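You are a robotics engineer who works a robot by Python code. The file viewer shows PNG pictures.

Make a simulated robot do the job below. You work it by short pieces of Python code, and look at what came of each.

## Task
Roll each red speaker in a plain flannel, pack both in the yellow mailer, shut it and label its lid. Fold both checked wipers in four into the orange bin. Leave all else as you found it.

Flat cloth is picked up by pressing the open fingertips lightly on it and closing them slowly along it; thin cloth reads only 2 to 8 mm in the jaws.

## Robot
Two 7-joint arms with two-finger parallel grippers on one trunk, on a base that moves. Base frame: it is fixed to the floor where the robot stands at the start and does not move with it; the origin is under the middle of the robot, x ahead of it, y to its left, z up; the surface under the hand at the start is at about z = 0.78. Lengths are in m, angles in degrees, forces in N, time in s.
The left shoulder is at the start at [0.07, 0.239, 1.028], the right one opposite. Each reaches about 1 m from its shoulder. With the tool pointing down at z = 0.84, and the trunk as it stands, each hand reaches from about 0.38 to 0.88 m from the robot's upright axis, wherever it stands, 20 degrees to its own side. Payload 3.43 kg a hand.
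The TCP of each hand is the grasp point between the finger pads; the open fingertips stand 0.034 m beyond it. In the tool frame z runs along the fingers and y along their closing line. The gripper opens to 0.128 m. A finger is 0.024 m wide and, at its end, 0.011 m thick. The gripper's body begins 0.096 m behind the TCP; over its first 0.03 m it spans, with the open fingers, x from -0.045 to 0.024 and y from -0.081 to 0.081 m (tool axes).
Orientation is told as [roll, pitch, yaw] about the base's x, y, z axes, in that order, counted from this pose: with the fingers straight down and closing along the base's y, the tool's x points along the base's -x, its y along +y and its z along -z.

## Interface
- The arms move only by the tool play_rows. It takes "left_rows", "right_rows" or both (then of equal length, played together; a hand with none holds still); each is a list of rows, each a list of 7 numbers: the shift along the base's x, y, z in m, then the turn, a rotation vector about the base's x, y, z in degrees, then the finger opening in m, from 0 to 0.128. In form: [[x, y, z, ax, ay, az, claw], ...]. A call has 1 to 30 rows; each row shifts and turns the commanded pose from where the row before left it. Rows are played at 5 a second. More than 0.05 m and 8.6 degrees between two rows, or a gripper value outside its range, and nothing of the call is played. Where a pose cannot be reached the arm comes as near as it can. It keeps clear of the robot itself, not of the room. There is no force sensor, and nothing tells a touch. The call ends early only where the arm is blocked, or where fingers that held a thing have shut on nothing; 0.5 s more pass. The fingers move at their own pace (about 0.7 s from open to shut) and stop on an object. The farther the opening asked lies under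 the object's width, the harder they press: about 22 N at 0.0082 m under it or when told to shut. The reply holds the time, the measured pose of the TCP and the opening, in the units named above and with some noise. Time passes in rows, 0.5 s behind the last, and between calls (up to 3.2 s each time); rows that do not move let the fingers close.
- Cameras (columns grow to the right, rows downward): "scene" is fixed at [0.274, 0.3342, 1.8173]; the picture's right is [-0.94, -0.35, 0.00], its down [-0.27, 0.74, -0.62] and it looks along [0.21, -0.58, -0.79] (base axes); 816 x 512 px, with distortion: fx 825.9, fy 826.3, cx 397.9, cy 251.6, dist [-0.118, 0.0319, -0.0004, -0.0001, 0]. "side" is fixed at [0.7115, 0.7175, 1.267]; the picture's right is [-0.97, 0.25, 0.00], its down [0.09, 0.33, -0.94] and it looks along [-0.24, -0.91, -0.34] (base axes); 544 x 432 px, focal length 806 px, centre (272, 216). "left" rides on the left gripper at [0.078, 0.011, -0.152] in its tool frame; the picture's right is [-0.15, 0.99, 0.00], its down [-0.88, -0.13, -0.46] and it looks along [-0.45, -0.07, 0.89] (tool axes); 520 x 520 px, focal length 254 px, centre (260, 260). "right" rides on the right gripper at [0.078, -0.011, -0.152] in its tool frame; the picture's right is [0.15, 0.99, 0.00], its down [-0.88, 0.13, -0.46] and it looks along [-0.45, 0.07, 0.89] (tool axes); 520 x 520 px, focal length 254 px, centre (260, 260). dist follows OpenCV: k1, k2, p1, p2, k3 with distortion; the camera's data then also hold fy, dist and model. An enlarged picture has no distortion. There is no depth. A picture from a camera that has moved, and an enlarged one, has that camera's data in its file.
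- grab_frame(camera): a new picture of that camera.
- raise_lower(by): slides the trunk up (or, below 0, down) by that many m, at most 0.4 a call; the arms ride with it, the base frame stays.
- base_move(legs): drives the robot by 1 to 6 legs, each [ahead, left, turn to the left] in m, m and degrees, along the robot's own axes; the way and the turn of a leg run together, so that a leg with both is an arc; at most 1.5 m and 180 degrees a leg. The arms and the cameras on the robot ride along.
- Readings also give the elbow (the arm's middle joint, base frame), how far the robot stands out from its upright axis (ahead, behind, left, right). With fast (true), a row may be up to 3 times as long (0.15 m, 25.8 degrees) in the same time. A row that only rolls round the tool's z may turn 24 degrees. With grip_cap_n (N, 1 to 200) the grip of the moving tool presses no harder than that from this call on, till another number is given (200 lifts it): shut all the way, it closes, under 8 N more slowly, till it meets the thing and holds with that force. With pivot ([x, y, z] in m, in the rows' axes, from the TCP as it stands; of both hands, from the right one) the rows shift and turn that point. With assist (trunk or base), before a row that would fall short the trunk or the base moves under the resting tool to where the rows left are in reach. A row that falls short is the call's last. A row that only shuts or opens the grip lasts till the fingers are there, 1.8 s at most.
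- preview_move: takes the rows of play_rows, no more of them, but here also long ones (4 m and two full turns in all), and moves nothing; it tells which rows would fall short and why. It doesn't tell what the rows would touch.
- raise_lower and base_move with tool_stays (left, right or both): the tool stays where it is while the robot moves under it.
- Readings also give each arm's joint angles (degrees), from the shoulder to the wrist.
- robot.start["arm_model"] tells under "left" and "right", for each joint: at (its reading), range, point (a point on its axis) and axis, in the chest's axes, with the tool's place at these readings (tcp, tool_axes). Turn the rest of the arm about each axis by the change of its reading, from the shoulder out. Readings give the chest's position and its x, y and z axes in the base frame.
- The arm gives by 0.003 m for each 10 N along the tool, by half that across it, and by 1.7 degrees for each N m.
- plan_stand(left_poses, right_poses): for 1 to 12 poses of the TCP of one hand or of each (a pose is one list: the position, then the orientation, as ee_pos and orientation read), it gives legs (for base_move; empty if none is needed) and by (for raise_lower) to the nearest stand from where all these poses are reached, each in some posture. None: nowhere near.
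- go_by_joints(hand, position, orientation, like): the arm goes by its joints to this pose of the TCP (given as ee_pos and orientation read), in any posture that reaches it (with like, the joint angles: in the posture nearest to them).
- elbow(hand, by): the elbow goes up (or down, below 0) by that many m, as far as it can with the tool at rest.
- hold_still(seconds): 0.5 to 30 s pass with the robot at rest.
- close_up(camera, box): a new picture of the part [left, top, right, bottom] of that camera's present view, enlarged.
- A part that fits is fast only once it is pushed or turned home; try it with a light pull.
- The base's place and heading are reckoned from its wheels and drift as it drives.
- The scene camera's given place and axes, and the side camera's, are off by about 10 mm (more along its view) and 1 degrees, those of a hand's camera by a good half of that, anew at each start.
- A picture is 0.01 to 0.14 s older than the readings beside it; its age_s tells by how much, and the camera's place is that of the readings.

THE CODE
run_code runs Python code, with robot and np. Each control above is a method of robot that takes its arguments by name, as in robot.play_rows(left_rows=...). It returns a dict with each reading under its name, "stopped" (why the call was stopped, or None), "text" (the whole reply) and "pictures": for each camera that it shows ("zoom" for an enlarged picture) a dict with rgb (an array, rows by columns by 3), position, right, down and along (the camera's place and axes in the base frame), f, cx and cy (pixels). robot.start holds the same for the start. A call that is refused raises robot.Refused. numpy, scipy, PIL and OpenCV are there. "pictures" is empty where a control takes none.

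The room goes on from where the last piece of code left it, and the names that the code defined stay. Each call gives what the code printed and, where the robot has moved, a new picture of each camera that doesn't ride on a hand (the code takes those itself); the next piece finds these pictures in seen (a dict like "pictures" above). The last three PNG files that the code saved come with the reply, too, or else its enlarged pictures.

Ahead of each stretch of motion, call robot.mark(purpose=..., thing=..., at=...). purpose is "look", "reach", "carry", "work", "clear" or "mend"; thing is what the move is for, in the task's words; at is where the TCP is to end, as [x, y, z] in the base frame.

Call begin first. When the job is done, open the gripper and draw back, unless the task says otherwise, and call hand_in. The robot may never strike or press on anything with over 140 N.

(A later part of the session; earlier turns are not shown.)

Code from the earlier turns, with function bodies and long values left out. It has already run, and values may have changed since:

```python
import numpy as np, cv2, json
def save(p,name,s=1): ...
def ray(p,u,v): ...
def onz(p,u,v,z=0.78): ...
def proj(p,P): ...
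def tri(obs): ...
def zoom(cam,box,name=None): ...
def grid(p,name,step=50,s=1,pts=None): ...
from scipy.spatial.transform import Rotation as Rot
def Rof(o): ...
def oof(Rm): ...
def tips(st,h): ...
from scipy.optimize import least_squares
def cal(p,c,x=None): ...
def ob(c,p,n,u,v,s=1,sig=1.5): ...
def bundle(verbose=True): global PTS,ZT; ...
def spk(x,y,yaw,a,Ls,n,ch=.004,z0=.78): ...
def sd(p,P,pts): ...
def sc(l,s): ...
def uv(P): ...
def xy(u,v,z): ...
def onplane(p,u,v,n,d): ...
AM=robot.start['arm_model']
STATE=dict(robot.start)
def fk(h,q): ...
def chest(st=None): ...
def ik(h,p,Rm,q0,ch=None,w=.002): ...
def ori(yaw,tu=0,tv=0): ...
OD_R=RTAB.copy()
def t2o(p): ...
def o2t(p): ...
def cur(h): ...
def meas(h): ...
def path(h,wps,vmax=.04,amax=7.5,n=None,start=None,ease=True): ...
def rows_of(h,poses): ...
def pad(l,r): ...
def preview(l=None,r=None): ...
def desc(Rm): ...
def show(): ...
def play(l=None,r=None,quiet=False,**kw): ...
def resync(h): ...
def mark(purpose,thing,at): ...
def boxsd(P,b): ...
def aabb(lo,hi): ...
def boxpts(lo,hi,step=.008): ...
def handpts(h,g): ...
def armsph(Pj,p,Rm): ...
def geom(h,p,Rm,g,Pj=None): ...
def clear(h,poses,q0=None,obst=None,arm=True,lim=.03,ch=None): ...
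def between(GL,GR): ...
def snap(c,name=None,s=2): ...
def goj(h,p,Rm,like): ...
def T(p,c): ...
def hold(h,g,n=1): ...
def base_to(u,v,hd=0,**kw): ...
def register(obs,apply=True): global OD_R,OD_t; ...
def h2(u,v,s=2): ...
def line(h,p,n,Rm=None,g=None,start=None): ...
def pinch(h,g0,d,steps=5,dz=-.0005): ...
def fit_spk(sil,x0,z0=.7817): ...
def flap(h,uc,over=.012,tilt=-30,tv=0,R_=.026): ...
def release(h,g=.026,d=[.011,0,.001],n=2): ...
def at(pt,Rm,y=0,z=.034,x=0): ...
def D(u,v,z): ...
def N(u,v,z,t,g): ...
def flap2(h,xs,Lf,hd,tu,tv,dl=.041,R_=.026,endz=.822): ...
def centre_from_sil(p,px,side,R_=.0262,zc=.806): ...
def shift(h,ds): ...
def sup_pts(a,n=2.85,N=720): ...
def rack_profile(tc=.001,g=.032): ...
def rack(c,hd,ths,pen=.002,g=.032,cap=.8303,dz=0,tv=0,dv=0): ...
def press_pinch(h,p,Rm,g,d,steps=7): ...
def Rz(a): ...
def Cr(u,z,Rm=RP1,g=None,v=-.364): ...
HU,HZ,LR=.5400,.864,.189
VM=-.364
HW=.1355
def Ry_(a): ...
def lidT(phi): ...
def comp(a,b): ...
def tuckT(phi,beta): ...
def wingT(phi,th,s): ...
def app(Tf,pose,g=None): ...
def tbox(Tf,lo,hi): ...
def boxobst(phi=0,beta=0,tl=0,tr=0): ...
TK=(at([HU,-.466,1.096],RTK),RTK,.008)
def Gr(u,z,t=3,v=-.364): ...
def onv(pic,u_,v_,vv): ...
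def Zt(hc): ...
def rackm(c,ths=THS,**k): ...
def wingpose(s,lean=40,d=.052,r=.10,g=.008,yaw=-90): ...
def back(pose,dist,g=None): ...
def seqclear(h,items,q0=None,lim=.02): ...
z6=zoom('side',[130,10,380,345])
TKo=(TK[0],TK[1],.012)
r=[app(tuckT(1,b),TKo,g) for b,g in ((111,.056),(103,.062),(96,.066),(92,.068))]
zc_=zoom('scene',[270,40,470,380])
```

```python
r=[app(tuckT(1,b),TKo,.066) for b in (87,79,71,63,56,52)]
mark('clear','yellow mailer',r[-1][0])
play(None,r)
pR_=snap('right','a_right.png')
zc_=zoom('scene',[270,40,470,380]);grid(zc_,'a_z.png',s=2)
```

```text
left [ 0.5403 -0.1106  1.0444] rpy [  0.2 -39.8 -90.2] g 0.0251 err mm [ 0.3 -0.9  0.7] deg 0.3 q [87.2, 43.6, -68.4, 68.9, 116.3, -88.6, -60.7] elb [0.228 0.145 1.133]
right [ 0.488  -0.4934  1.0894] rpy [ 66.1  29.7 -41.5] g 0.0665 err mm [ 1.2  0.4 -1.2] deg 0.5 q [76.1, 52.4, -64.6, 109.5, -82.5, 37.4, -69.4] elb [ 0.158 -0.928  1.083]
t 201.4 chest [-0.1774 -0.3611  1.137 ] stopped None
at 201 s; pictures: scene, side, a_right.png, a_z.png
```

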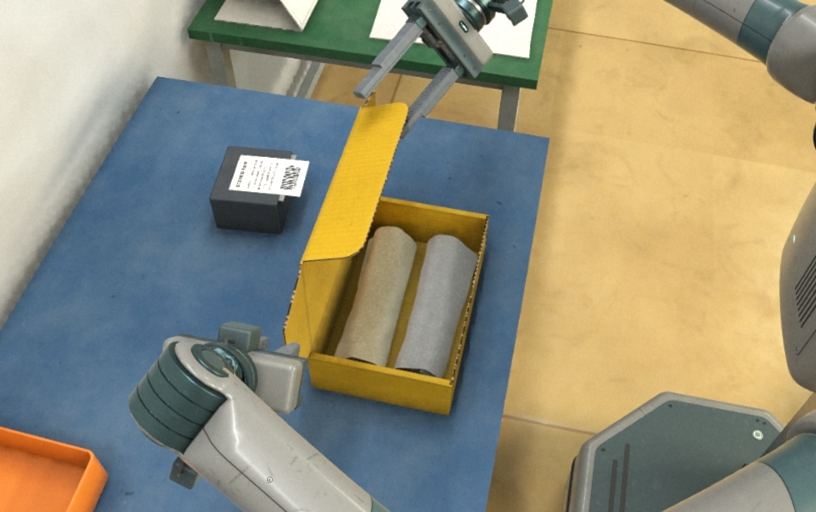

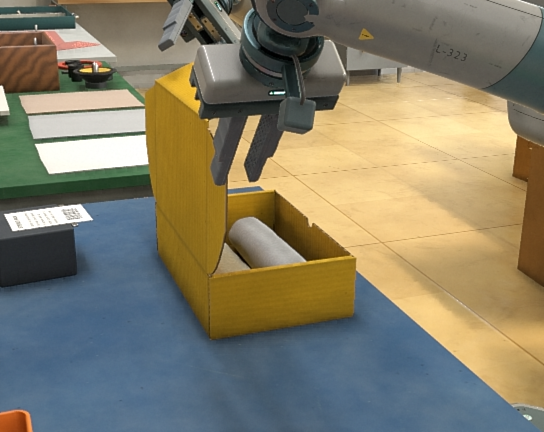

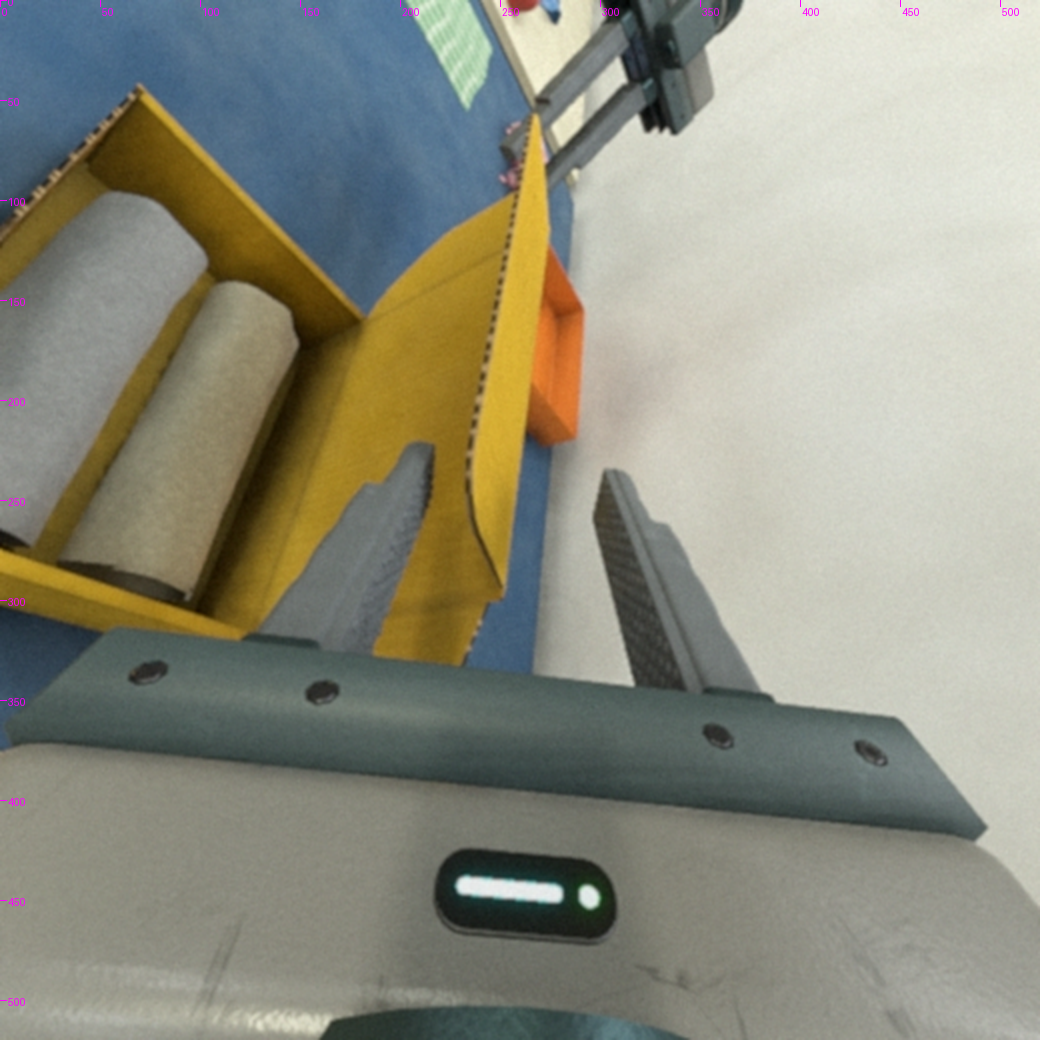

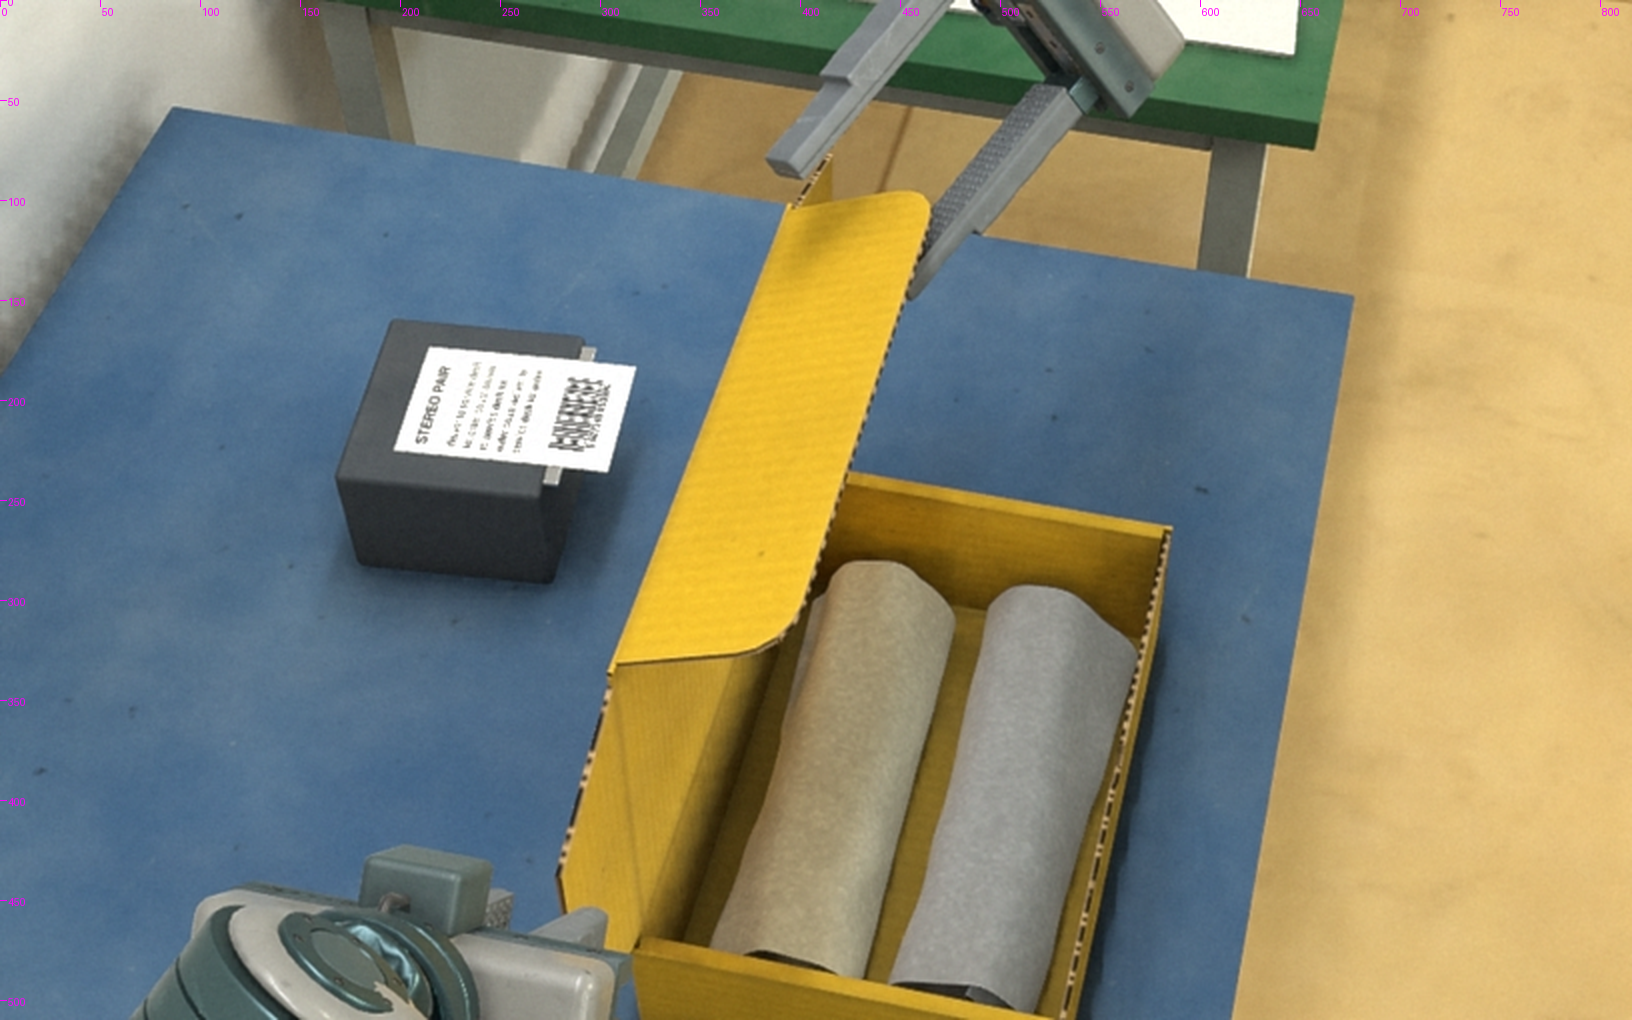

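```python
Zc=T(zc_,'scene');TR_=T(pR_,'right')
print('crease L',tri([(Zc,617/2,664/2),(TR_,549/2,235/2)]),'crease R',tri([(Zc,793/2,207/2),(TR_,502/2,590/2)]))
for b in (60,64,68):
    Tf=tuckT(.5,b);print(b,[(np.array(proj(Zc,Tf[0]@np.array([HU,vv,HZ+LR+.08])+Tf[1])).ravel()*2).round(0).tolist() for vv in (-.26,-.364,-.47)],[(np.array(proj(TR_,Tf[0]@np.array([HU,vv,HZ+LR+.08])+Tf[1])).ravel()*2).round(0).tolist() for vv in (-.26,-.364,-.47)])
def wingseq(s,lean,d,r_,phi_end,yaw=-90,th=96,g=.008):
    Wp=wingpose(s,lean,d,r_,g,yaw)
    it=[(back(Wp,.085,.026),(0,64,0,0)),((Wp[0],Wp[1],.026),(0,64,0,0))]
    it+=[(app(wingT(0,t,s),Wp),(0,64,t,t)) for t in np.linspace(0,th,7)[1:].round(0)]
    it+=[(app(wingT(f,th,s),Wp),(f,64,th,th)) for f in np.linspace(0,phi_end,6)[1:].round(0)]
    return it
itL=wingseq(1,25,.05,.115,52);itR=wingseq(-1,25,.05,.115,52)
GL,ql=seqclear('left',itL,lim=.012);GR,qr=seqclear('right',itR,lim=.012);between(GL,GR)
x=preview([a for a,_ in itL],[a for a,_ in itR])
```

```text
crease L (array([ 0.539 , -0.2336,  1.0534]), [0.004, 0.004]) crease R (array([ 0.5347, -0.4978,  1.0537]), [0.0006, 0.0006])
60 [[799.0, 574.0], [864.0, 380.0], [922.0, 205.0]] [[543.0, 114.0], [527.0, 237.0], [501.0, 433.0]]
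64 [[806.0, 584.0], [870.0, 390.0], [928.0, 215.0]] [[533.0, 115.0], [514.0, 237.0], [484.0, 432.0]]
68 [[812.0, 593.0], [876.0, 399.0], [933.0, 225.0]] [[522.0, 116.0], [501.0, 238.0], [468.0, 432.0]]
left (0, 64, 0, 0) p [ 0.54  -0.128  1.087] e 0.0 q [ 97.  38. -74.  68. 108. -96. -54.] {}
left (0, 64, 0, 0) p [ 0.54  -0.164  1.01 ] e 0.0 q [ 90.  37. -76.  73. 106. -88. -51.] {'fing-wingL': 0.011}
left (0, 64, np.float64(16.0), np.float64(16.0)) p [ 0.522 -0.167  1.01 ] e 0.0 q [ 90.  42. -76.  85. 101. -82. -29.] {'fing-wingL': 0.002}
left (0, 64, np.float64(32.0), np.float64(32.0)) p [ 0.506 -0.174  1.01 ] e 0.0 q [ 91.  44. -77.  95.  94. -78.  -6.] {'fing-wingL': 0.002}
left (0, 64, np.float64(48.0), np.float64(48.0)) p [ 0.492 -0.185  1.01 ] e 0.0 q [ 92.  44. -79. 103.  86. -78.  18.] {'fing-wingL': 0.002}
left (0, 64, np.float64(64.0), np.float64(64.0)) p [ 0.482 -0.2    1.01 ] e 0.0 q [ 93.  42. -80. 108.  79. -82.  41.] {'fing-wingL': 0.002}
left (0, 64, np.float64(80.0), np.float64(80.0)) p [ 0.477 -0.217  1.01 ] e 0.0 q [ 94.  38. -81. 110.  74. -88.  62.] {'fing-wingL': 0.002}
left (0, 64, np.float64(96.0), np.float64(96.0)) p [ 0.476 -0.235  1.01 ] e 0.0 q [ 95.  32. -83. 108.  72. -95.  81.] {'fing-tuck': 0.01, 'fing-wingL': 0.002, 'body-tuck': 0.009}
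left (np.float64(10.0), 64, 96, 96) p [ 0.452 -0.235  0.996] e 0.0 q [ 93.  34. -84. 120.  60. -95.  90.] {'fing-tuck': 0.01, 'fing-wingL': 0.002, 'body-tuck': 0.009}
left (np.float64(21.0), 64, 96, 96) p [ 0.428 -0.235  0.977] e 0.0 q [ 89.  35. -88. 131.  45. -99.  99.] {'fing-tuck': 0.01, 'fing-wingL': 0.002, 'body-tuck': 0.009}
left (np.float64(31.0), 64, 96, 96) p [ 0.41  -0.235  0.956] e 0.0 q [  85.   34.  -94.  138.   28. -104.  105.] {'fing-tuck': 0.01, 'fing-wingL': 0.002, 'body-tuck': 0.009}
left (np.float64(42.0), 64, 96, 96) p [ 0.395 -0.235  0.93 ] e 0.0 q [  80.   33. -103.  141.    7. -109.  109.] {'fing-tuck': 0.01, 'fing-wingL': 0.002, 'body-tuck': 0.009}
left (np.float64(52.0), 64, 96, 96) p [ 0.386 -0.235  0.903] e 0.0 q [  76.   31. -113.  139.  -13. -113.  111.] {'fing-tuck': 0.01, 'fing-wingL': 0.002, 'body-tuck': 0.009}
right (0, 64, 0, 0) p [ 0.54  -0.6    1.087] e 0.0 q [ 98.  35. -77.  65. -70.  95. -56.] {}
right (0, 64, 0, 0) p [ 0.54  -0.564  1.01 ] e 0.0 q [ 92.  35. -78.  71. -73.  87. -54.] {'fing-wingR': 0.011}
right (0, 64, np.float64(16.0), np.float64(16.0)) p [ 0.522 -0.561  1.01 ] e 0.0 q [ 92.  40. -79.  83. -77.  80. -31.] {'fing-wingR': 0.002}
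right (0, 64, np.float64(32.0), np.float64(32.0)) p [ 0.506 -0.554  1.01 ] e 0.0 q [ 93.  43. -81.  93. -84.  76.  -8.] {'fing-wingR': 0.002}
right (0, 64, np.float64(48.0), np.float64(48.0)) p [ 0.492 -0.543  1.01 ] e 0.0 q [ 94.  43. -82. 101. -92.  76.  16.] {'fing-wingR': 0.002}
right (0, 64, np.float64(64.0), np.float64(64.0)) p [ 0.482 -0.528  1.01 ] e 0.0 q [ 95.  41. -83. 106. -99.  79.  40.] {'fing-wingR': 0.002}
right (0, 64, np.float64(80.0), np.float64(80.0)) p [ 0.477 -0.511  1.01 ] e 0.0 q [  96.   36.  -85.  108. -104.   85.   61.] {'fing-wingR': 0.002}
right (0, 64, np.float64(96.0), np.float64(96.0)) p [ 0.476 -0.493  1.01 ] e 0.0 q [  97.   31.  -86.  107. -107.   91.   80.] {'fing-tuck': 0.01, 'fing-wingR': 0.002, 'body-tuck': 0.009}
right (np.float64(10.0), 64, 96, 96) p [ 0.452 -0.493  0.996] e 0.0 q [  95.   33.  -88.  119. -119.   92.   90.] {'fing-tuck': 0.01, 'fing-wingR': 0.002, 'body-tuck': 0.009}
right (np.float64(21.0), 64, 96, 96) p [ 0.428 -0.493  0.977] e 0.0 q [  91.   34.  -91.  130. -135.   95.   99.] {'fing-tuck': 0.01, 'fing-wingR': 0.002, 'body-tuck': 0.009}
right (np.float64(31.0), 64, 96, 96) p [ 0.41  -0.493  0.956] e 0.0 q [  87.   34.  -96.  137. -152.  100.  106.] {'fing-tuck': 0.01, 'fing-wingR': 0.002, 'body-tuck': 0.009}
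right (np.float64(42.0), 64, 96, 96) p [ 0.395 -0.493  0.93 ] e 0.0 q [ 103.   22. -130.  140. -164.  101.  136.] {'fing-tuck': 0.01, 'fing-wingR': 0.002, 'body-tuck': 0.009}
right (np.float64(52.0), 64, 96, 96) p [ 0.386 -0.493  0.903] e 1.0 q [ 105.    5. -147.  138. -164.  111.  159.] {'fing-tuck': 0.01, 'fing-wingR': 0.002, 'body-tuck': 0.009}
hand to hand (0.1107, 7, 'body', 'body')
right hand would fall short: row 13 (row 13: joint 3, 5 at its end (1 is at the shoulder); short by 0.014 m and 5.0 degrees; another posture of the arm reaches the last pose; with assist the robot looks for a place from which the rows are in reach)
at 201 s; pictures: scene, side
```

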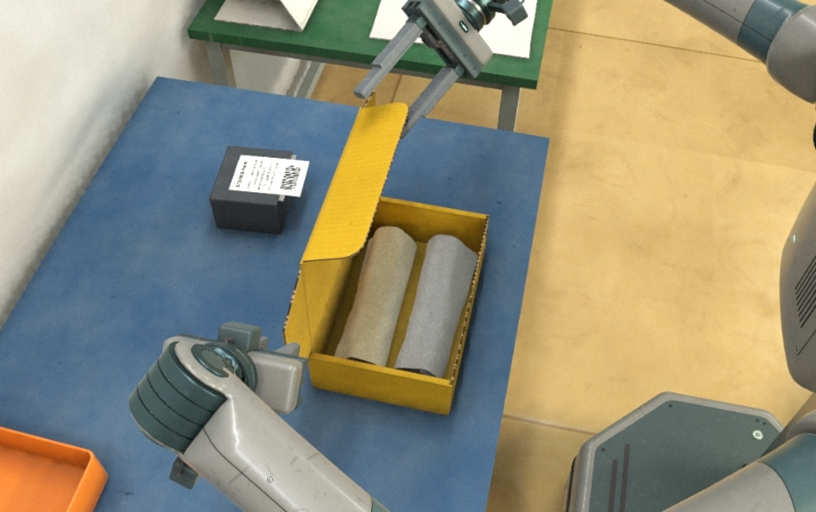

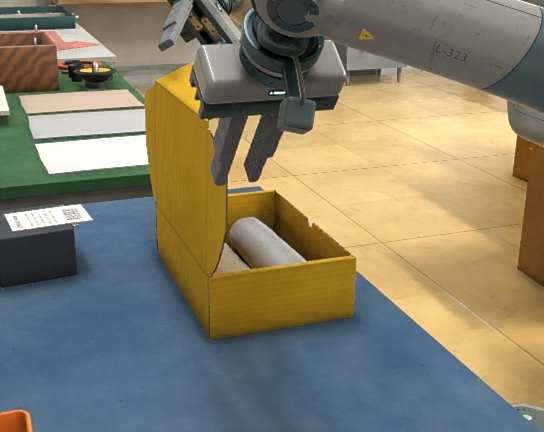

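```python
def chest_shift(du=0,dv=0,dz=0):
    c,C=chest();return c+OD_R@np.array([du,dv,dz]),C
def track(h,poses,ch=None,q0=None,verbose=False):
    q=np.array(q0 if q0 is not None else STATE[h+'_joint angles'],float);rg=np.array(AM[h]['range']);out=[]
    for p,Rm,g in poses:
        q,e,Pj=ik(h,t2o(p),OD_R@Rm,q,ch);m=np.minimum(q-rg[:,0],rg[:,1]-q);out.append((m.min(),int(m.argmin())+1,e,q.copy(),o2t(Pj[3])))
        if verbose: print(np.round(p,3),q.round(0),round(e,1),o2t(Pj[3]).round(2))
    return out
PL=[a for a,_ in itL];PL+=[back(PL[-1],.06)]
PR=[a for a,_ in itR];PR+=[back(PR[-1],.06)]
for du in (0,-.06,-.10):
  for dz in (-.1,0,.08,.16):
    s=''
    for h,P_ in (('left',PL),('right',PR)):
        o=track(h,P_,chest_shift(du,0,dz));w=min(o,key=lambda x:x[0]);s+=f' {h} margin {w[0]:.0f} j{w[1]} err {max(x[2] for x in o):.1f} q0 {o[0][3].round(0)} qend {o[-1][3].round(0)}'
    print(du,dz,s)
```

```text
0 -0.1  left margin 0 j4 err 4.8 q0 [ 105.   33.  -74.   57.  111. -105.  -55.] qend [ 119.   -2. -136.  144.   43. -115.  166.] right margin 0 j4 err 4.7 q0 [106.  30. -75.  54. -69. 105. -57.] qend [ 118.    0. -136.  144. -142.  115.  163.]
0 0  left margin 0 j4 err 1.5 q0 [ 97.  38. -74.  68. 108. -96. -54.] qend [  47.   30.  -87.  144.  -34. -115.   80.] right margin 0 j6 err 2.2 q0 [ 98.  35. -77.  65. -70.  95. -56.] qend [ 107.   -1. -147.  144. -156.  115.  167.]
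0 0.08  left margin 0 j6 err 0.0 q0 [ 90.  40. -75.  72. 106. -90. -55.] qend [  57.   31. -109.  138.  -31. -115.  102.] right margin 0 j6 err 3.1 q0 [ 91.  37. -78.  70. -72.  89. -57.] qend [  96.    4. -147.  138. -164.  115.  161.]
0 0.16  left margin 10 j6 err 0.0 q0 [ 83.  41. -76.  74. 103. -83. -57.] qend [  46.   33. -107.  127.  -39. -105.  104.] right margin 0 j5 err 4.2 q0 [ 85.  38. -80.  71. -75.  82. -59.] qend [  86.    2. -147.  128. -164.  115.  160.]
-0.06 -0.1  left margin 0 j4 err 0.9 q0 [ 108.   19.  -77.   27.  107. -108.  -72.] qend [ 101.   25. -118.  144.   14. -115.  126.] right margin 0 j5 err 0.5 q0 [108.  12. -71.  13. -82. 110. -81.] qend [ 115.   16. -134.  144. -160.  107.  145.]
-0.06 0  left margin 2 j6 err 0.0 q0 [ 99.  28. -76.  46. 107. -98. -66.] qend [  74.   31. -108.  140.  -12. -113.  107.] right margin 0 j5 err 1.3 q0 [ 98.  24. -75.  41. -75. 100. -69.] qend [ 107.    5. -147.  138. -164.  110.  159.]
-0.06 0.08  left margin 9 j6 err 0.0 q0 [ 92.  31. -77.  52. 105. -92. -65.] qend [  61.   33. -107.  132.  -24. -106.  105.] right margin 0 j5 err 2.8 q0 [ 92.  27. -77.  48. -75.  93. -68.] qend [  96.    4. -147.  130. -164.  112.  159.]
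-0.06 0.16  left margin 17 j6 err 0.0 q0 [ 85.  32. -78.  54. 104. -86. -67.] qend [  49.   33. -103.  121.  -33.  -98.  106.] right margin 0 j5 err 4.1 q0 [ 86.  28. -78.  50. -76.  87. -70.] qend [  87.    2. -147.  120. -164.  111.  158.]
-0.1 -0.1  left margin 0 j4 err 25.5 q0 [ 109.   12.  -75.   10.  101. -106.  -82.] qend [  78.   34.  -90.  140.    1. -109.   96.] right margin 0 j4 err 25.2 q0 [108.  11. -73.  10. -81. 105. -83.] qend [ 120.   15. -139.  139. -161.   97.  148.]
-0.1 0  left margin 9 j4 err 0.1 q0 [ 102.   12.  -79.   11.  105. -102.  -85.] qend [  75.   33. -106.  134.  -10. -106.  107.] right margin 0 j5 err 1.4 q0 [101.  11. -71.  10. -83. 102. -86.] qend [ 109.    7. -147.  133. -164.  102.  157.]
-0.1 0.08  left margin 15 j6 err 0.0 q0 [ 94.  21. -78.  29. 105. -95. -78.] qend [  63.   33. -105.  126.  -21. -100.  106.] right margin 0 j3 err 2.8 q0 [ 94.  14. -72.  18. -81.  97. -84.] qend [  99.    5. -147.  125. -164.  105.  157.]
-0.1 0.16  left margin 22 j6 err 0.0 q0 [ 88.  22. -79.  33. 104. -89. -78.] qend [  52.   33. -102.  117.  -30.  -93.  107.] right margin 0 j5 err 4.1 q0 [ 87.  17. -74.  25. -80.  91. -83.] qend [  89.    3. -147.  115. -164.  104.  156.]
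at 201 s; pictures: none, as the robot has not moved
```

```python
def manifold(h,pose,ch,seed,js=range(-140,41,15)):
    c,C=ch;pl=C.T@(t2o(pose[0])-c);Rl=C.T@OD_R@pose[1];q=np.array(seed,float);rg=np.array(AM[h]['range']);out=[]
    for j3 in js:
        def r(x):
            qq=np.r_[x[:2],j3,x[2:]];a,b,_,_=fk(h,qq);return np.concatenate([(a-pl)*100,Rot.from_matrix(b@Rl.T).as_rotvec()*20])
        s=least_squares(r,np.delete(q,2));q=np.r_[s.x[:2],j3,s.x[2:]];m=np.minimum(q-rg[:,0],rg[:,1]-q)
        P=fk(h,q)[2];out.append((j3,q.round(0).tolist(),round(m.min()),int(m.argmin())+1,round(np.linalg.norm(s.fun),1),o2t(C@P[3]+c).round(2).tolist()))
    return out
for du,dz in ((-.06,0),(-.06,.08)):
  for name,pose in (('phi52',PR[-2]),('phi21',PR[-5])):
    print(du,dz,name)
    for o in manifold('right',pose,chest_shift(du,0,dz),[100,10,-140,135,-164,105,155],range(-140,-9,16)): print('  ',o)
```

```text
-0.06 0 phi52
   (-140, [101.0, 17.0, -140.0, 129.0, -175.0, 101.0, 143.0], -11, 5, np.float64(0.0), [0.24, -0.71, 1.19])
   (-124, [89.0, 27.0, -124.0, 129.0, -183.0, 102.0, 125.0], -19, 5, np.float64(0.0), [0.22, -0.78, 1.11])
   (-108, [76.0, 32.0, -108.0, 129.0, -190.0, 100.0, 109.0], -26, 5, np.float64(0.0), [0.19, -0.81, 1.04])
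   (-92, [63.0, 34.0, -92.0, 129.0, -195.0, 97.0, 96.0], -31, 5, np.float64(0.0), [0.15, -0.82, 0.97])
   (-76, [50.0, 33.0, -76.0, 129.0, -200.0, 93.0, 83.0], -36, 5, np.float64(0.0), [0.11, -0.81, 0.9])
   (-60, [37.0, 29.0, -60.0, 129.0, -203.0, 87.0, 69.0], -39, 5, np.float64(0.0), [0.07, -0.78, 0.83])
   (-44, [24.0, 20.0, -44.0, 129.0, -205.0, 80.0, 53.0], -41, 5, np.float64(0.0), [0.01, -0.73, 0.77])
   (-28, [14.0, 5.0, -28.0, 129.0, -205.0, 71.0, 32.0], -41, 5, np.float64(0.0), [-0.05, -0.63, 0.73])
   (-12, [6.0, -15.0, -12.0, 129.0, -200.0, 60.0, 6.0], -36, 5, np.float64(0.0), [-0.1, -0.49, 0.73])
-0.06 0 phi21
   (-140, [128.0, 17.0, -140.0, 119.0, -129.0, 53.0, 124.0], 7, 3, np.float64(0.0), [0.17, -0.71, 1.37])
   (-124, [117.0, 26.0, -124.0, 119.0, -129.0, 67.0, 112.0], 23, 3, np.float64(0.0), [0.18, -0.77, 1.3])
   (-108, [105.0, 31.0, -108.0, 119.0, -131.0, 78.0, 102.0], 25, 4, np.float64(0.0), [0.19, -0.8, 1.23])
   (-92, [92.0, 33.0, -92.0, 119.0, -135.0, 88.0, 93.0], 25, 4, np.float64(0.0), [0.2, -0.81, 1.15])
   (-76, [80.0, 32.0, -76.0, 119.0, -140.0, 97.0, 83.0], 18, 6, np.float64(0.0), [0.2, -0.81, 1.08])
   (-60, [67.0, 28.0, -60.0, 119.0, -148.0, 105.0, 72.0], 10, 6, np.float64(0.0), [0.19, -0.78, 1.0])
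   (-44, [56.0, 20.0, -44.0, 119.0, -159.0, 113.0, 56.0], 2, 6, np.float64(0.0), [0.18, -0.73, 0.93])
   (-28, [46.0, 7.0, -28.0, 119.0, -175.0, 117.0, 35.0], -11, 5, np.float64(0.0), [0.15, -0.64, 0.86])
   (-12, [40.0, -11.0, -12.0, 119.0, -195.0, 115.0, 9.0], -31, 5, np.float64(0.0), [0.12, -0.52, 0.84])
-0.06 0.08 phi52
   (-140, [90.0, 17.0, -140.0, 122.0, -184.0, 102.0, 142.0], -20, 5, np.float64(0.0), [0.24, -0.71, 1.19])
   (-124, [78.0, 27.0, -124.0, 122.0, -193.0, 99.0, 124.0], -29, 5, np.float64(0.0), [0.2, -0.77, 1.12])
   (-108, [66.0, 32.0, -108.0, 122.0, -200.0, 95.0, 110.0], -36, 5, np.float64(0.0), [0.16, -0.81, 1.05])
   (-92, [53.0, 34.0, -92.0, 122.0, -205.0, 90.0, 98.0], -41, 5, np.float64(0.0), [0.12, -0.82, 0.99])
   (-76, [40.0, 33.0, -76.0, 122.0, -209.0, 84.0, 86.0], -45, 5, np.float64(0.0), [0.07, -0.81, 0.94])
   (-60, [28.0, 28.0, -60.0, 122.0, -211.0, 77.0, 73.0], -47, 5, np.float64(0.0), [0.02, -0.78, 0.88])
   (-44, [16.0, 20.0, -44.0, 122.0, -213.0, 68.0, 59.0], -49, 5, np.float64(0.0), [-0.04, -0.73, 0.83])
   (-28, [7.0, 7.0, -28.0, 122.0, -211.0, 58.0, 39.0], -47, 5, np.float64(0.0), [-0.1, -0.64, 0.8])
   (-12, [0.0, -11.0, -12.0, 122.0, -202.0, 47.0, 12.0], -38, 5, np.float64(0.0), [-0.14, -0.51, 0.8])
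-0.06 0.08 phi21
   (-140, [117.0, 17.0, -140.0, 118.0, -139.0, 58.0, 130.0], 7, 3, np.float64(0.0), [0.2, -0.71, 1.38])
   (-124, [106.0, 26.0, -124.0, 118.0, -139.0, 69.0, 116.0], 23, 3, np.float64(0.0), [0.21, -0.77, 1.31])
   (-108, [94.0, 31.0, -108.0, 118.0, -142.0, 79.0, 104.0], 22, 5, np.float64(0.0), [0.2, -0.8, 1.24])
   (-92, [82.0, 33.0, -92.0, 118.0, -145.0, 87.0, 93.0], 19, 5, np.float64(0.0), [0.19, -0.81, 1.16])
   (-76, [69.0, 32.0, -76.0, 118.0, -150.0, 94.0, 82.0], 14, 5, np.float64(0.0), [0.18, -0.81, 1.09])
   (-60, [57.0, 28.0, -60.0, 118.0, -157.0, 100.0, 70.0], 7, 5, np.float64(0.0), [0.16, -0.78, 1.02])
   (-44, [46.0, 20.0, -44.0, 118.0, -167.0, 105.0, 54.0], -3, 5, np.float64(0.0), [0.13, -0.73, 0.95])
   (-28, [36.0, 7.0, -28.0, 118.0, -180.0, 107.0, 33.0], -16, 5, np.float64(0.0), [0.1, -0.64, 0.89])
   (-12, [30.0, -11.0, -12.0, 118.0, -195.0, 104.0, 10.0], -31, 5, np.float64(0.0), [0.06, -0.52, 0.87])
at 201 s; pictures: none, as the robot has not moved
```

```python
def tipcorners(g=0):
    w=g/2+.011;return np.array([[x,y,.034] for x in(-.012,.012) for y in(-w,w)])
def touch(pt,n,Rm,g=0,t=.0016,which=None):
    "TCP such that the fingertip's corner nearest the plane (outer normal n) lies on it at pt"
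    Cn=tipcorners(g)@Rm.T;k=np.argmin(Cn@n) if which is None else which
    p=pt+n*t-Cn[k];return p+n*max(0,-(((p+Cn-pt)@n).min()-t))
def Rwing(phi,th,d,r_=.125,lam=22,gap=0):
    Tf=wingT(phi,th,-1);pt=Tf[0]@np.array([HU,VM-HW-d,HZ+r_])+Tf[1];n=Tf[0]@np.array([1,0,0.])
    a=np.radians(min(th,90));Rm=ori(-90,-lam*np.cos(a),lam*np.sin(a))
    Cn=tipcorners()@Rm.T;k=int(np.argmin(Cn@np.array([1,-1,0])))
    return (touch(pt+n*gap,n,Rm,which=k),Rm,0.0)
def Rlid(phi,r_,v,Rm,gap=0,g=0):
    Tf=lidT(phi);pt=Tf[0]@np.array([HU,v,HZ+r_])+Tf[1];n=Tf[0]@np.array([1,0,0.])
    Cn=tipcorners(g)@Rm.T;p=pt+n*(.0016+gap)-Cn[np.argmin(Cn@n)];p[1]=v-.034*Rm[1,2];return (p,Rm,g)
def Ltuck(phi,beta,l_,v,lean,gap=0,g=.02):
    Tf=tuckT(phi,beta);pt=Tf[0]@np.array([HU,v,HZ+LR+l_])+Tf[1];n=Tf[0]@np.array([1,0,0.]);Rm=ori(0,lean,0)
    Cn=tipcorners(g)@Rm.T;p=pt+n*(.0016+gap)-Cn[np.argmin(Cn@n)];p[1]=v;return (p,Rm,g)
LW=wingpose(1,27,.05,.115,0.0)
itL=[(back(LW,.085,.026),(0,66,0,0)),((LW[0],LW[1],.026),(0,66,0,0))]+[(app(wingT(0,t,1),LW),(0,66,t,0)) for t in (25,50,75,96)]+[(app(wingT(f,96,1),LW),(f,66,96,96)) for f in (13,26,39,52)]
wd=back(itL[-1][0],.06,.016)
itL+=[(wd,(52,66,88,88)),((wd[0]+[0,.035,0],wd[1],.016),(52,66,88,88)),((wd[0]+[0,.035,.085],wd[1],.016),(52,66,88,88)),(Ltuck(52,66,.062,-.30,78,.012),(52,66,88,88))]
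itL+=[(Ltuck(f,b,.062,-.30,78),(f,b,88,88)) for f,b in ((55,80),(58,95),(62,105),(67,106))]
itR=[(Rwing(0,0,.062,gap=.012),(0,66,96,0))]+[(Rwing(0,t,.062-.015*t/96),(0,66,96,t)) for t in (0,25,50,75,96)]+[(Rwing(f,96,.047),(f,66,96,96)) for f in (13,26,39,52)]
itR+=[(Rlid(f,.16,-.43,ori(-90,0,8)),(f,66,88,88)) for f in (52,67,90)]
for du,dz in ((0,0),(0,.1),(0,.16),(0,.22),(-.06,.1),(-.06,.16)):
    s=''
    for h,it in (('left',itL),('right',itR)):
        o=track(h,[a for a,_ in it],chest_shift(du,0,dz));s+=f' {h} {[round(x[0]) for x in o]} err {max(x[2] for x in o):.1f}'
    print(du,dz,s)
GL,ql=seqclear('left',itL,lim=.012);GR,qr=seqclear('right',itR,lim=.012)
```

```text
0 0  left [20, 27, 37, 37, 28, 18, 17, 8, 4, 1, 0, 0, 0, 0, 0, 0, 2, 5] err 5.7 right [0, 0, 13, 26, 33, 32, 31, 30, 28, 27, 27, 24, 21] err 1.3
0 0.1  left [28, 35, 44, 37, 31, 19, 17, 12, 11, 12, 2, 5, 0, 0, 5, 8, 11, 14] err 1.3 right [4, 3, 0, 0, 0, 0, 0, 0, 0, 0, 5, 6, 11] err 14.4
0 0.16  left [32, 39, 49, 38, 32, 20, 19, 17, 18, 19, 11, 14, 4, 0, 5, 7, 10, 12] err 0.0 right [8, 8, 0, 0, 0, 0, 0, 0, 0, 0, 9, 11, 17] err 13.5
0 0.22  left [37, 43, 53, 41, 35, 22, 23, 22, 25, 27, 20, 22, 13, 11, 15, 17, 19, 21] err 0.0 right [8, 8, 0, 0, 0, 0, 0, 0, 0, 0, 16, 18, 23] err 12.3
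-0.06 0.1  left [25, 32, 44, 45, 36, 25, 25, 22, 20, 21, 12, 14, 5, 0, 5, 8, 10, 12] err 0.0 right [8, 8, 8, 0, 0, 0, 0, 0, 0, 0, 25, 27, 32] err 10.5
-0.06 0.16  left [29, 36, 48, 49, 39, 27, 27, 26, 26, 27, 19, 22, 11, 8, 13, 15, 17, 20] err 0.0 right [8, 8, 8, 0, 0, 0, 0, 0, 0, 0, 27, 29, 34] err 9.7
left (0, 66, 0, 0) p [ 0.54  -0.124  1.085] e 0.0 q [ 96.  38. -73.  68. 109. -95. -54.] {}
left (0, 66, 0, 0) p [ 0.54  -0.163  1.009] e 0.0 q [ 89.  38. -75.  73. 107. -88. -52.] {'fing-wingL': 0.011}
left (0, 66, 25, 0) p [ 0.512 -0.169  1.009] e 0.0 q [ 89.  45. -76.  92.  97. -78. -16.] {'fing-wingL': -0.002}
left (0, 66, 50, 0) p [ 0.49  -0.186  1.009] e 0.0 q [ 90.  45. -77. 105.  84. -78.  21.] {'fing-wingL': -0.002}
left (0, 66, 75, 0) p [ 0.477 -0.212  1.009] e 0.0 q [ 91.  40. -78. 111.  73. -87.  57.] {'fing-wingL': -0.002}
left (0, 66, 96, 0) p [ 0.475 -0.235  1.009] e 0.0 q [ 93.  32. -80. 110.  69. -97.  82.] {'fing-tuck': 0.011, 'fing-wingL': -0.002, 'body-tuck': 0.012}
left (13, 66, 96, 96) p [ 0.444 -0.235  0.991] e 0.0 q [ 89.  35. -83. 125.  53. -98.  93.] {'fing-tuck': 0.011, 'fing-wingL': -0.002, 'body-tuck': 0.012}
left (26, 66, 96, 96) p [ 0.418 -0.235  0.966] e 0.0 q [  85.   35.  -89.  136.   33. -103.  101.] {'fing-tuck': 0.011, 'fing-wingL': -0.002, 'body-tuck': 0.012}
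left (39, 66, 96, 96) p [ 0.398 -0.235  0.936] e 0.0 q [  79.   33. -100.  140.    8. -109.  106.] {'fing-tuck': 0.011, 'fing-wingL': -0.002, 'body-tuck': 0.012}
left (52, 66, 96, 96) p [ 0.385 -0.235  0.902] e 0.0 q [  73.   31. -112.  138.  -17. -114.  109.] {'fing-tuck': 0.011, 'fing-wingL': -0.002, 'body-tuck': 0.012}
left (52, 66, 88, 88) p [ 0.327 -0.238  0.914] e 1.0 q [  48.   30.  -90.  144.  -36. -115.   82.] {'fing-tuck': 0.011, 'fing-wingL': 0.0}
left (52, 66, 88, 88) p [ 0.327 -0.203  0.914] e 2.1 q [  54.   36.  -99.  144.  -35. -115.   91.] {'fing-tuck': 0.011, 'fing-wingL': 0.004}
left (52, 66, 88, 88) p [ 0.327 -0.203  0.999] e 5.7 q [  41.   24.  -69.  144.  -40. -115.   60.] {}
left (52, 66, 88, 88) p [ 0.299 -0.3    0.982] e 2.9 q [  34.    8.  -70.  144.  -48. -115.   43.] {'fing-tuck': 0.012}
left (55, 80, 88, 88) p [ 0.309 -0.3    0.949] e 1.4 q [  38.   16.  -77.  144.  -42. -115.   56.] {'fing-tuck': -0.0}
left (58, 95, 88, 88) p [ 0.319 -0.3    0.928] e 0.2 q [  38.   20.  -77.  144.  -38. -112.   60.] {'fing-tuck': -0.0}
left (62, 105, 88, 88) p [ 0.327 -0.3    0.911] e 0.0 q [  37.   21.  -77.  142.  -38. -108.   62.] {'fing-tuck': 0.0}
left (67, 106, 88, 88) p [ 0.321 -0.3    0.872] e 0.0 q [  34.   23.  -81.  139.  -42. -104.   67.] {'fing-front': -0.001, 'fing-tuck': -0.0}
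right (0, 66, 96, 0) p [ 0.577 -0.574  1.016] e 1.3 q [  99.    1. -106.   10.  -70.  115.  -82.] {}
right (0, 66, 96, 0) p [ 0.565 -0.574  1.016] e 0.5 q [ 100.    1. -124.   10.  -53.  115.  -83.] {'fing-wingR': 0.0}
right (0, 66, 96, 25) p [ 0.539 -0.569  1.015] e 0.0 q [ 106.   15. -119.   41.  -46.  102.  -71.] {'fing-wingR': -0.0}
right (0, 66, 96, 50) p [ 0.518 -0.556  1.015] e 0.0 q [ 109.   25. -116.   59.  -45.   89.  -65.] {'fing-wingR': 0.0}
right (0, 66, 96, 75) p [ 0.506 -0.537  1.015] e 0.0 q [ 111.   31. -114.   74.  -48.   75.  -58.] {'fing-wingR': 0.0}
right (0, 66, 96, 96) p [ 0.504 -0.522  1.016] e 0.0 q [ 113.   33. -115.   81.  -51.   68.  -53.] {'fing-wingR': -0.0}
right (13, 66, 96, 96) p [ 0.477 -0.522  1.002] e 0.0 q [ 114.   35. -116.   88.  -53.   64.  -50.] {'fing-wingR': -0.0}
right (26, 66, 96, 96) p [ 0.454 -0.522  0.983] e 0.0 q [ 114.   37. -117.   94.  -55.   61.  -47.] {'fing-lid': 0.012, 'fing-wingR': -0.0}
right (39, 66, 96, 96) p [ 0.436 -0.522  0.959] e 0.0 q [ 113.   38. -119.   99.  -58.   57.  -44.] {'fing-lid': 0.01, 'fing-wingR': 0.0}
right (52, 66, 96, 96) p [ 0.424 -0.521  0.931] e 0.0 q [ 112.   39. -120.  102.  -61.   54.  -43.] {'fing-lid': 0.01, 'fing-wingR': -0.0}
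right (52, 66, 88, 88) p [ 0.426 -0.435  0.999] e 0.0 q [ 120.   22. -120.   96.  -58.   64.  -31.] {'fing-lid': -0.0}
right (67, 66, 88, 88) p [ 0.404 -0.435  0.963] e 0.0 q [ 119.   22. -123.  102.  -62.   59.  -26.] {'fing-lid': -0.0}
right (90, 66, 88, 88) p [ 0.391 -0.435  0.901] e 0.0 q [ 115.   21. -126.  105.  -68.   53.  -22.] {'fing-lid': -0.0}
at 201 s; pictures: none, as the robot has not moved
```

```python
def Rwing(phi,th,d,r_=.138,gap=0):
    Tf=wingT(phi,th,-1);pt=Tf[0]@np.array([HU,VM-HW-d,HZ+r_])+Tf[1];n=Tf[0]@np.array([1,0,0.])
    a=np.radians(min(th,90));Rm=ori(-90,-6*np.cos(a),18*np.sin(a)+8*np.cos(a))
    Cn=tipcorners()@Rm.T;k=int(np.argmin(Cn@np.array([1,-1,0])))
    return (touch(pt+n*gap,n,Rm,which=k),Rm,0.0)
itL=itL[:11]
wd=itL[-1][0]
def tipof(p): return p[0]+p[1][:,2]*.034
tw=tipof(wd)
itL+=[((at(tw+[0,.034,.004],ori(0,70)),ori(0,70),.016),(52,66,88,88)),((at(tw+[-.01,.034,.085],ori(0,40)),ori(0,40),.016),(52,66,88,88)),(Ltuck(52,66,.064,-.29,28,.012),(52,66,88,88))]
itL+=[(Ltuck(f,b,l_,-.29,28),(f,b,88,88)) for f,b,l_ in ((55,80,.064),(58,95,.064),(62,105,.064),(67,106,.063))]
itR=[(Rwing(0,0,.06,gap=.012),(0,66,96,0))]+[(Rwing(0,t,.06-.014*t/96),(0,66,96,t)) for t in (0,25,50,75,96)]+[(Rwing(f,96,.046),(f,66,96,96)) for f in (13,26,39,52)]
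itR+=[(Rlid(f,.16,-.44,ori(-90,0,8)),(f,66,88,88)) for f in (52,55,58,62,67,90)]
for du,dz in ((0,0),(0,.12),(0,.16)):
    s=''
    for h,it in (('left',itL),('right',itR)):
        o=track(h,[a for a,_ in it],chest_shift(du,0,dz));s+=f' {h} {[round(x[0]) for x in o]} err {max(x[2] for x in o):.1f}'
    print(du,dz,s)
GL,ql=seqclear('left',itL[10:],lim=.012);GR,qr=seqclear('right',itR,lim=.012)
between(GL[-5:],GR[-6:-1])
c0=cur('right');RW0=itR[0][0]
r=path('right',[back(c0,.065,.05),(np.array([0.50,-0.585,1.135]),ori(-80,8,35),.025),(RW0[0]+[0,-.004,.075],RW0[1],0.0),RW0],vmax=.035)
preL=back(LW,.08,.026)
l=path('left',[preL],n=len(r))
GR,_=clear('right',r,obst=boxobst(1,66));GL,_=clear('left',l,obst=boxobst(1,66));x=preview(l,r)
```

```text
0 0  left [20, 27, 37, 37, 28, 18, 17, 8, 4, 1, 0, 0, 0, 0, 2, 5, 6, 7] err 4.2 right [12, 13, 16, 20, 24, 25, 26, 29, 31, 34, 24, 25, 25, 26, 27, 31] err 0.0
0 0.12  left [29, 36, 46, 38, 31, 19, 18, 13, 13, 14, 5, 5, 0, 6, 9, 12, 14, 15] err 0.9 right [22, 22, 26, 30, 33, 34, 36, 38, 40, 42, 32, 33, 33, 34, 35, 39] err 0.0
0 0.16  left [32, 39, 49, 38, 32, 20, 19, 17, 18, 19, 11, 10, 0, 5, 9, 13, 15, 17] err 0.1 right [25, 25, 29, 33, 36, 37, 39, 41, 43, 44, 34, 35, 35, 36, 37, 41] err 0.0
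left (52, 66, 88, 88) p [ 0.327 -0.238  0.914] e 1.0 q [  14.   20.  -52.  144.  136.   89. -129.] {'fing-tuck': 0.011, 'fing-wingL': 0.0}
left (52, 66, 88, 88) p [ 0.328 -0.203  0.923] e 4.1 q [  18.   21.  -47.  144.  148.   95. -136.] {'fing-tuck': 0.003, 'fing-wingL': 0.003}
left (52, 66, 88, 88) p [ 0.328 -0.203  1.018] e 9.6 q [  26.   -9.  -20.  144.  155.  115. -172.] {}
left (52, 66, 88, 88) p [ 0.302 -0.29   0.987] e 10.1 q [  16.  -23.  -31.  143.  139.  115. -172.] {'fing-tuck': 0.012}
left (55, 80, 88, 88) p [ 0.312 -0.29   0.953] e 8.4 q [  15.  -21.  -28.  141.  144.  115. -172.] {'fing-tuck': -0.0}
left (58, 95, 88, 88) p [ 0.323 -0.29   0.932] e 7.4 q [  16.  -20.  -26.  139.  147.  115. -172.] {'fing-tuck': -0.0}
left (62, 105, 88, 88) p [ 0.331 -0.29   0.915] e 6.5 q [  16.  -19.  -25.  138.  149.  115. -172.] {'fing-tuck': -0.0}
left (67, 106, 88, 88) p [ 0.33 -0.29  0.9 ] e 5.8 q [  15.  -18.  -24.  137.  151.  115. -172.] {'fing-front': 0.005, 'fing-tuck': 0.0}
right (0, 66, 96, 0) p [ 0.568 -0.576  1.033] e 0.0 q [ 98.  22. -84.  51. -79. 103. -60.] {'fing-wingR': 0.01}
right (0, 66, 96, 0) p [ 0.556 -0.576  1.033] e 0.0 q [ 98.  24. -84.  56. -79. 102. -57.] {'fing-wingR': -0.001}
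right (0, 66, 96, 25) p [ 0.532 -0.571  1.031] e 0.0 q [ 96.  30. -81.  65. -75.  99. -53.] {'fing-wingR': -0.0}
right (0, 66, 96, 50) p [ 0.514 -0.557  1.029] e 0.0 q [ 94.  33. -79.  73. -73.  95. -49.] {'fing-wingR': 0.0}
right (0, 66, 96, 75) p [ 0.505 -0.536  1.03 ] e 0.0 q [ 94.  34. -78.  78. -75.  91. -44.] {'fing-wingR': 0.0}
right (0, 66, 96, 96) p [ 0.505 -0.52   1.031] e 0.0 q [ 95.  33. -79.  80. -76.  90. -42.] {'fing-wingR': 0.0}
right (13, 66, 96, 96) p [ 0.475 -0.52   1.017] e 0.0 q [ 93.  36. -79.  88. -77.  89. -37.] {'fing-wingR': -0.0}
right (26, 66, 96, 96) p [ 0.449 -0.52   0.996] e 0.0 q [ 92.  38. -80.  95. -78.  86. -34.] {'fing-lid': 0.009, 'fing-wingR': -0.0}
right (39, 66, 96, 96) p [ 0.428 -0.52   0.971] e 0.0 q [ 90.  40. -80. 100. -79.  84. -31.] {'fing-lid': 0.008, 'fing-wingR': -0.0}
right (52, 66, 96, 96) p [ 0.414 -0.52   0.941] e 0.0 q [ 87.  42. -81. 104. -82.  81. -30.] {'fing-lid': 0.007, 'fing-wingR': -0.0}
right (52, 66, 88, 88) p [ 0.426 -0.445  0.999] e 0.0 q [ 96.  28. -84.  96. -81.  91. -21.] {'fing-lid': -0.0}
right (55, 66, 88, 88) p [ 0.421 -0.445  0.992] e 0.0 q [ 95.  28. -84.  98. -81.  90. -20.] {'fing-lid': 0.0}
right (58, 66, 88, 88) p [ 0.416 -0.445  0.985] e 0.0 q [ 95.  28. -84.  99. -82.  90. -20.] {'fing-lid': -0.0}
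right (62, 66, 88, 88) p [ 0.41  -0.445  0.976] e 0.0 q [ 94.  29. -85. 100. -83.  89. -19.] {'fing-lid': -0.0}
right (67, 66, 88, 88) p [ 0.404 -0.445  0.963] e 0.0 q [ 93.  29. -85. 102. -84.  88. -18.] {'fing-lid': -0.0}
right (90, 66, 88, 88) p [ 0.391 -0.445  0.901] e 0.0 q [ 88.  30. -88. 105. -89.  84. -16.] {'fing-lid': -0.0}
hand to hand (0.0982, 4, 'body', 'body')
right n 16 {('fing', 'tuck'): (0.0105, 0), ('fing', 'wingR'): (0.0126, 15)} ikerr 0.0 q [ 99.  22. -87.  51. -78. 102. -60.]
left n 16 {('fing', 'wingL'): (0.0103, 6)} ikerr 0.0 q [ 95.  38. -73.  68. 109. -95. -54.]
every row is in reach
at 201 s; pictures: scene, side
```

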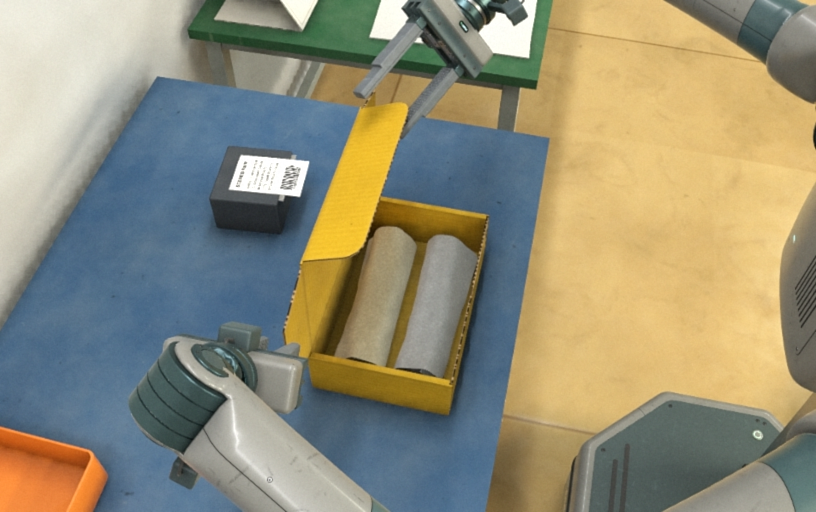

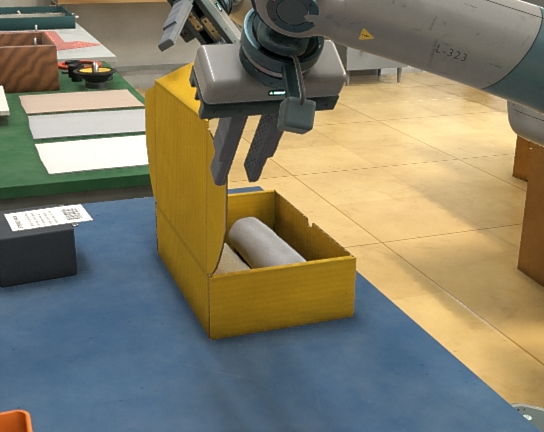

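```python
mark('reach','yellow mailer',RW0[0])
play(l,r)
x=robot.raise_lower(by=0.2,tool_stays='both');STATE.update(x);print(x['text'][-300:]);show()
pL=snap('left','a_left.png');pR_=snap('right','a_right.png')
TL_=T(pL,'left');TR_=T(pR_,'right')
for ph in (0,1):
  Tf=lidT(ph);print(ph,[(np.array(proj(TL_,Tf[0]@np.array(p)+Tf[1])).ravel()*2).round(0).tolist() for p in ([HU,VM+HW,HZ+LR],[HU,VM+HW+.074,HZ+.159],[HU,VM+HW+.074,HZ+.086])])
```

```text
left [ 0.54   -0.1279  1.0813] rpy [  0.2 -26.8 -90.1] g 0.0251 err mm [-0.  -1.1  0.7] deg 0.3 q [95.2, 38.8, -72.5, 69.4, 108.9, -95.3, -53.5] elb [0.247 0.115 1.178]
right [ 0.5697 -0.5751  1.0309] rpy [ -6.2   7.9 -90. ] g 0.0 err mm [ 1.6  0.9 -1.8] deg 0.2 q [98.9, 22.2, -85.9, 52.0, -78.0, 102.1, -59.2] elb [ 0.285 -0.74   1.202]
t 205.7 chest [-0.1766 -0.3607  1.1363] stopped None
0.6]
right_elbow: [0.364, -0.723, 1.299]
trunk travel left (down, up): [-0.817, 0.123]
robot x, y, heading: [-0.1482, -0.3888, 6.1]
stands out: [0.84, 0.3, 0.58, 0.46]
chest position: [-0.1405, -0.3903, 1.3369]
chest axes: [[0.9945, 0.1048, -0.0051], [-0.1048, 0.9945, -0.0005], [0.005, 0.0011, 1.0]]
left [ 0.5397 -0.1277  1.0801] rpy [  0.1 -26.8 -90.1] g 0.0251 err mm [-0.3 -1.  -0.5] deg 0.2 q [79.1, 41.8, -76.8, 74.6, 103.1, -78.8, -59.1] elb [0.232 0.133 1.28 ]
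right [ 0.5694 -0.5763  1.0297] rpy [ -6.2   7.9 -90. ] g 0.0 err mm [ 1.3 -0.4 -3. ] deg 0.2 q [84.7, 23.8, -91.1, 55.4, -82.3, 85.8, -60.6] elb [ 0.284 -0.753  1.299]
t 209.3 chest [-0.1755 -0.3605  1.3369] stopped None
0 [[543.0, 603.0], [519.0, 464.0], [509.0, 361.0]]
1 [[537.0, 603.0], [513.0, 464.0], [506.0, 362.0]]
at 209 s; pictures: scene, side, a_left.png, a_right.png
```

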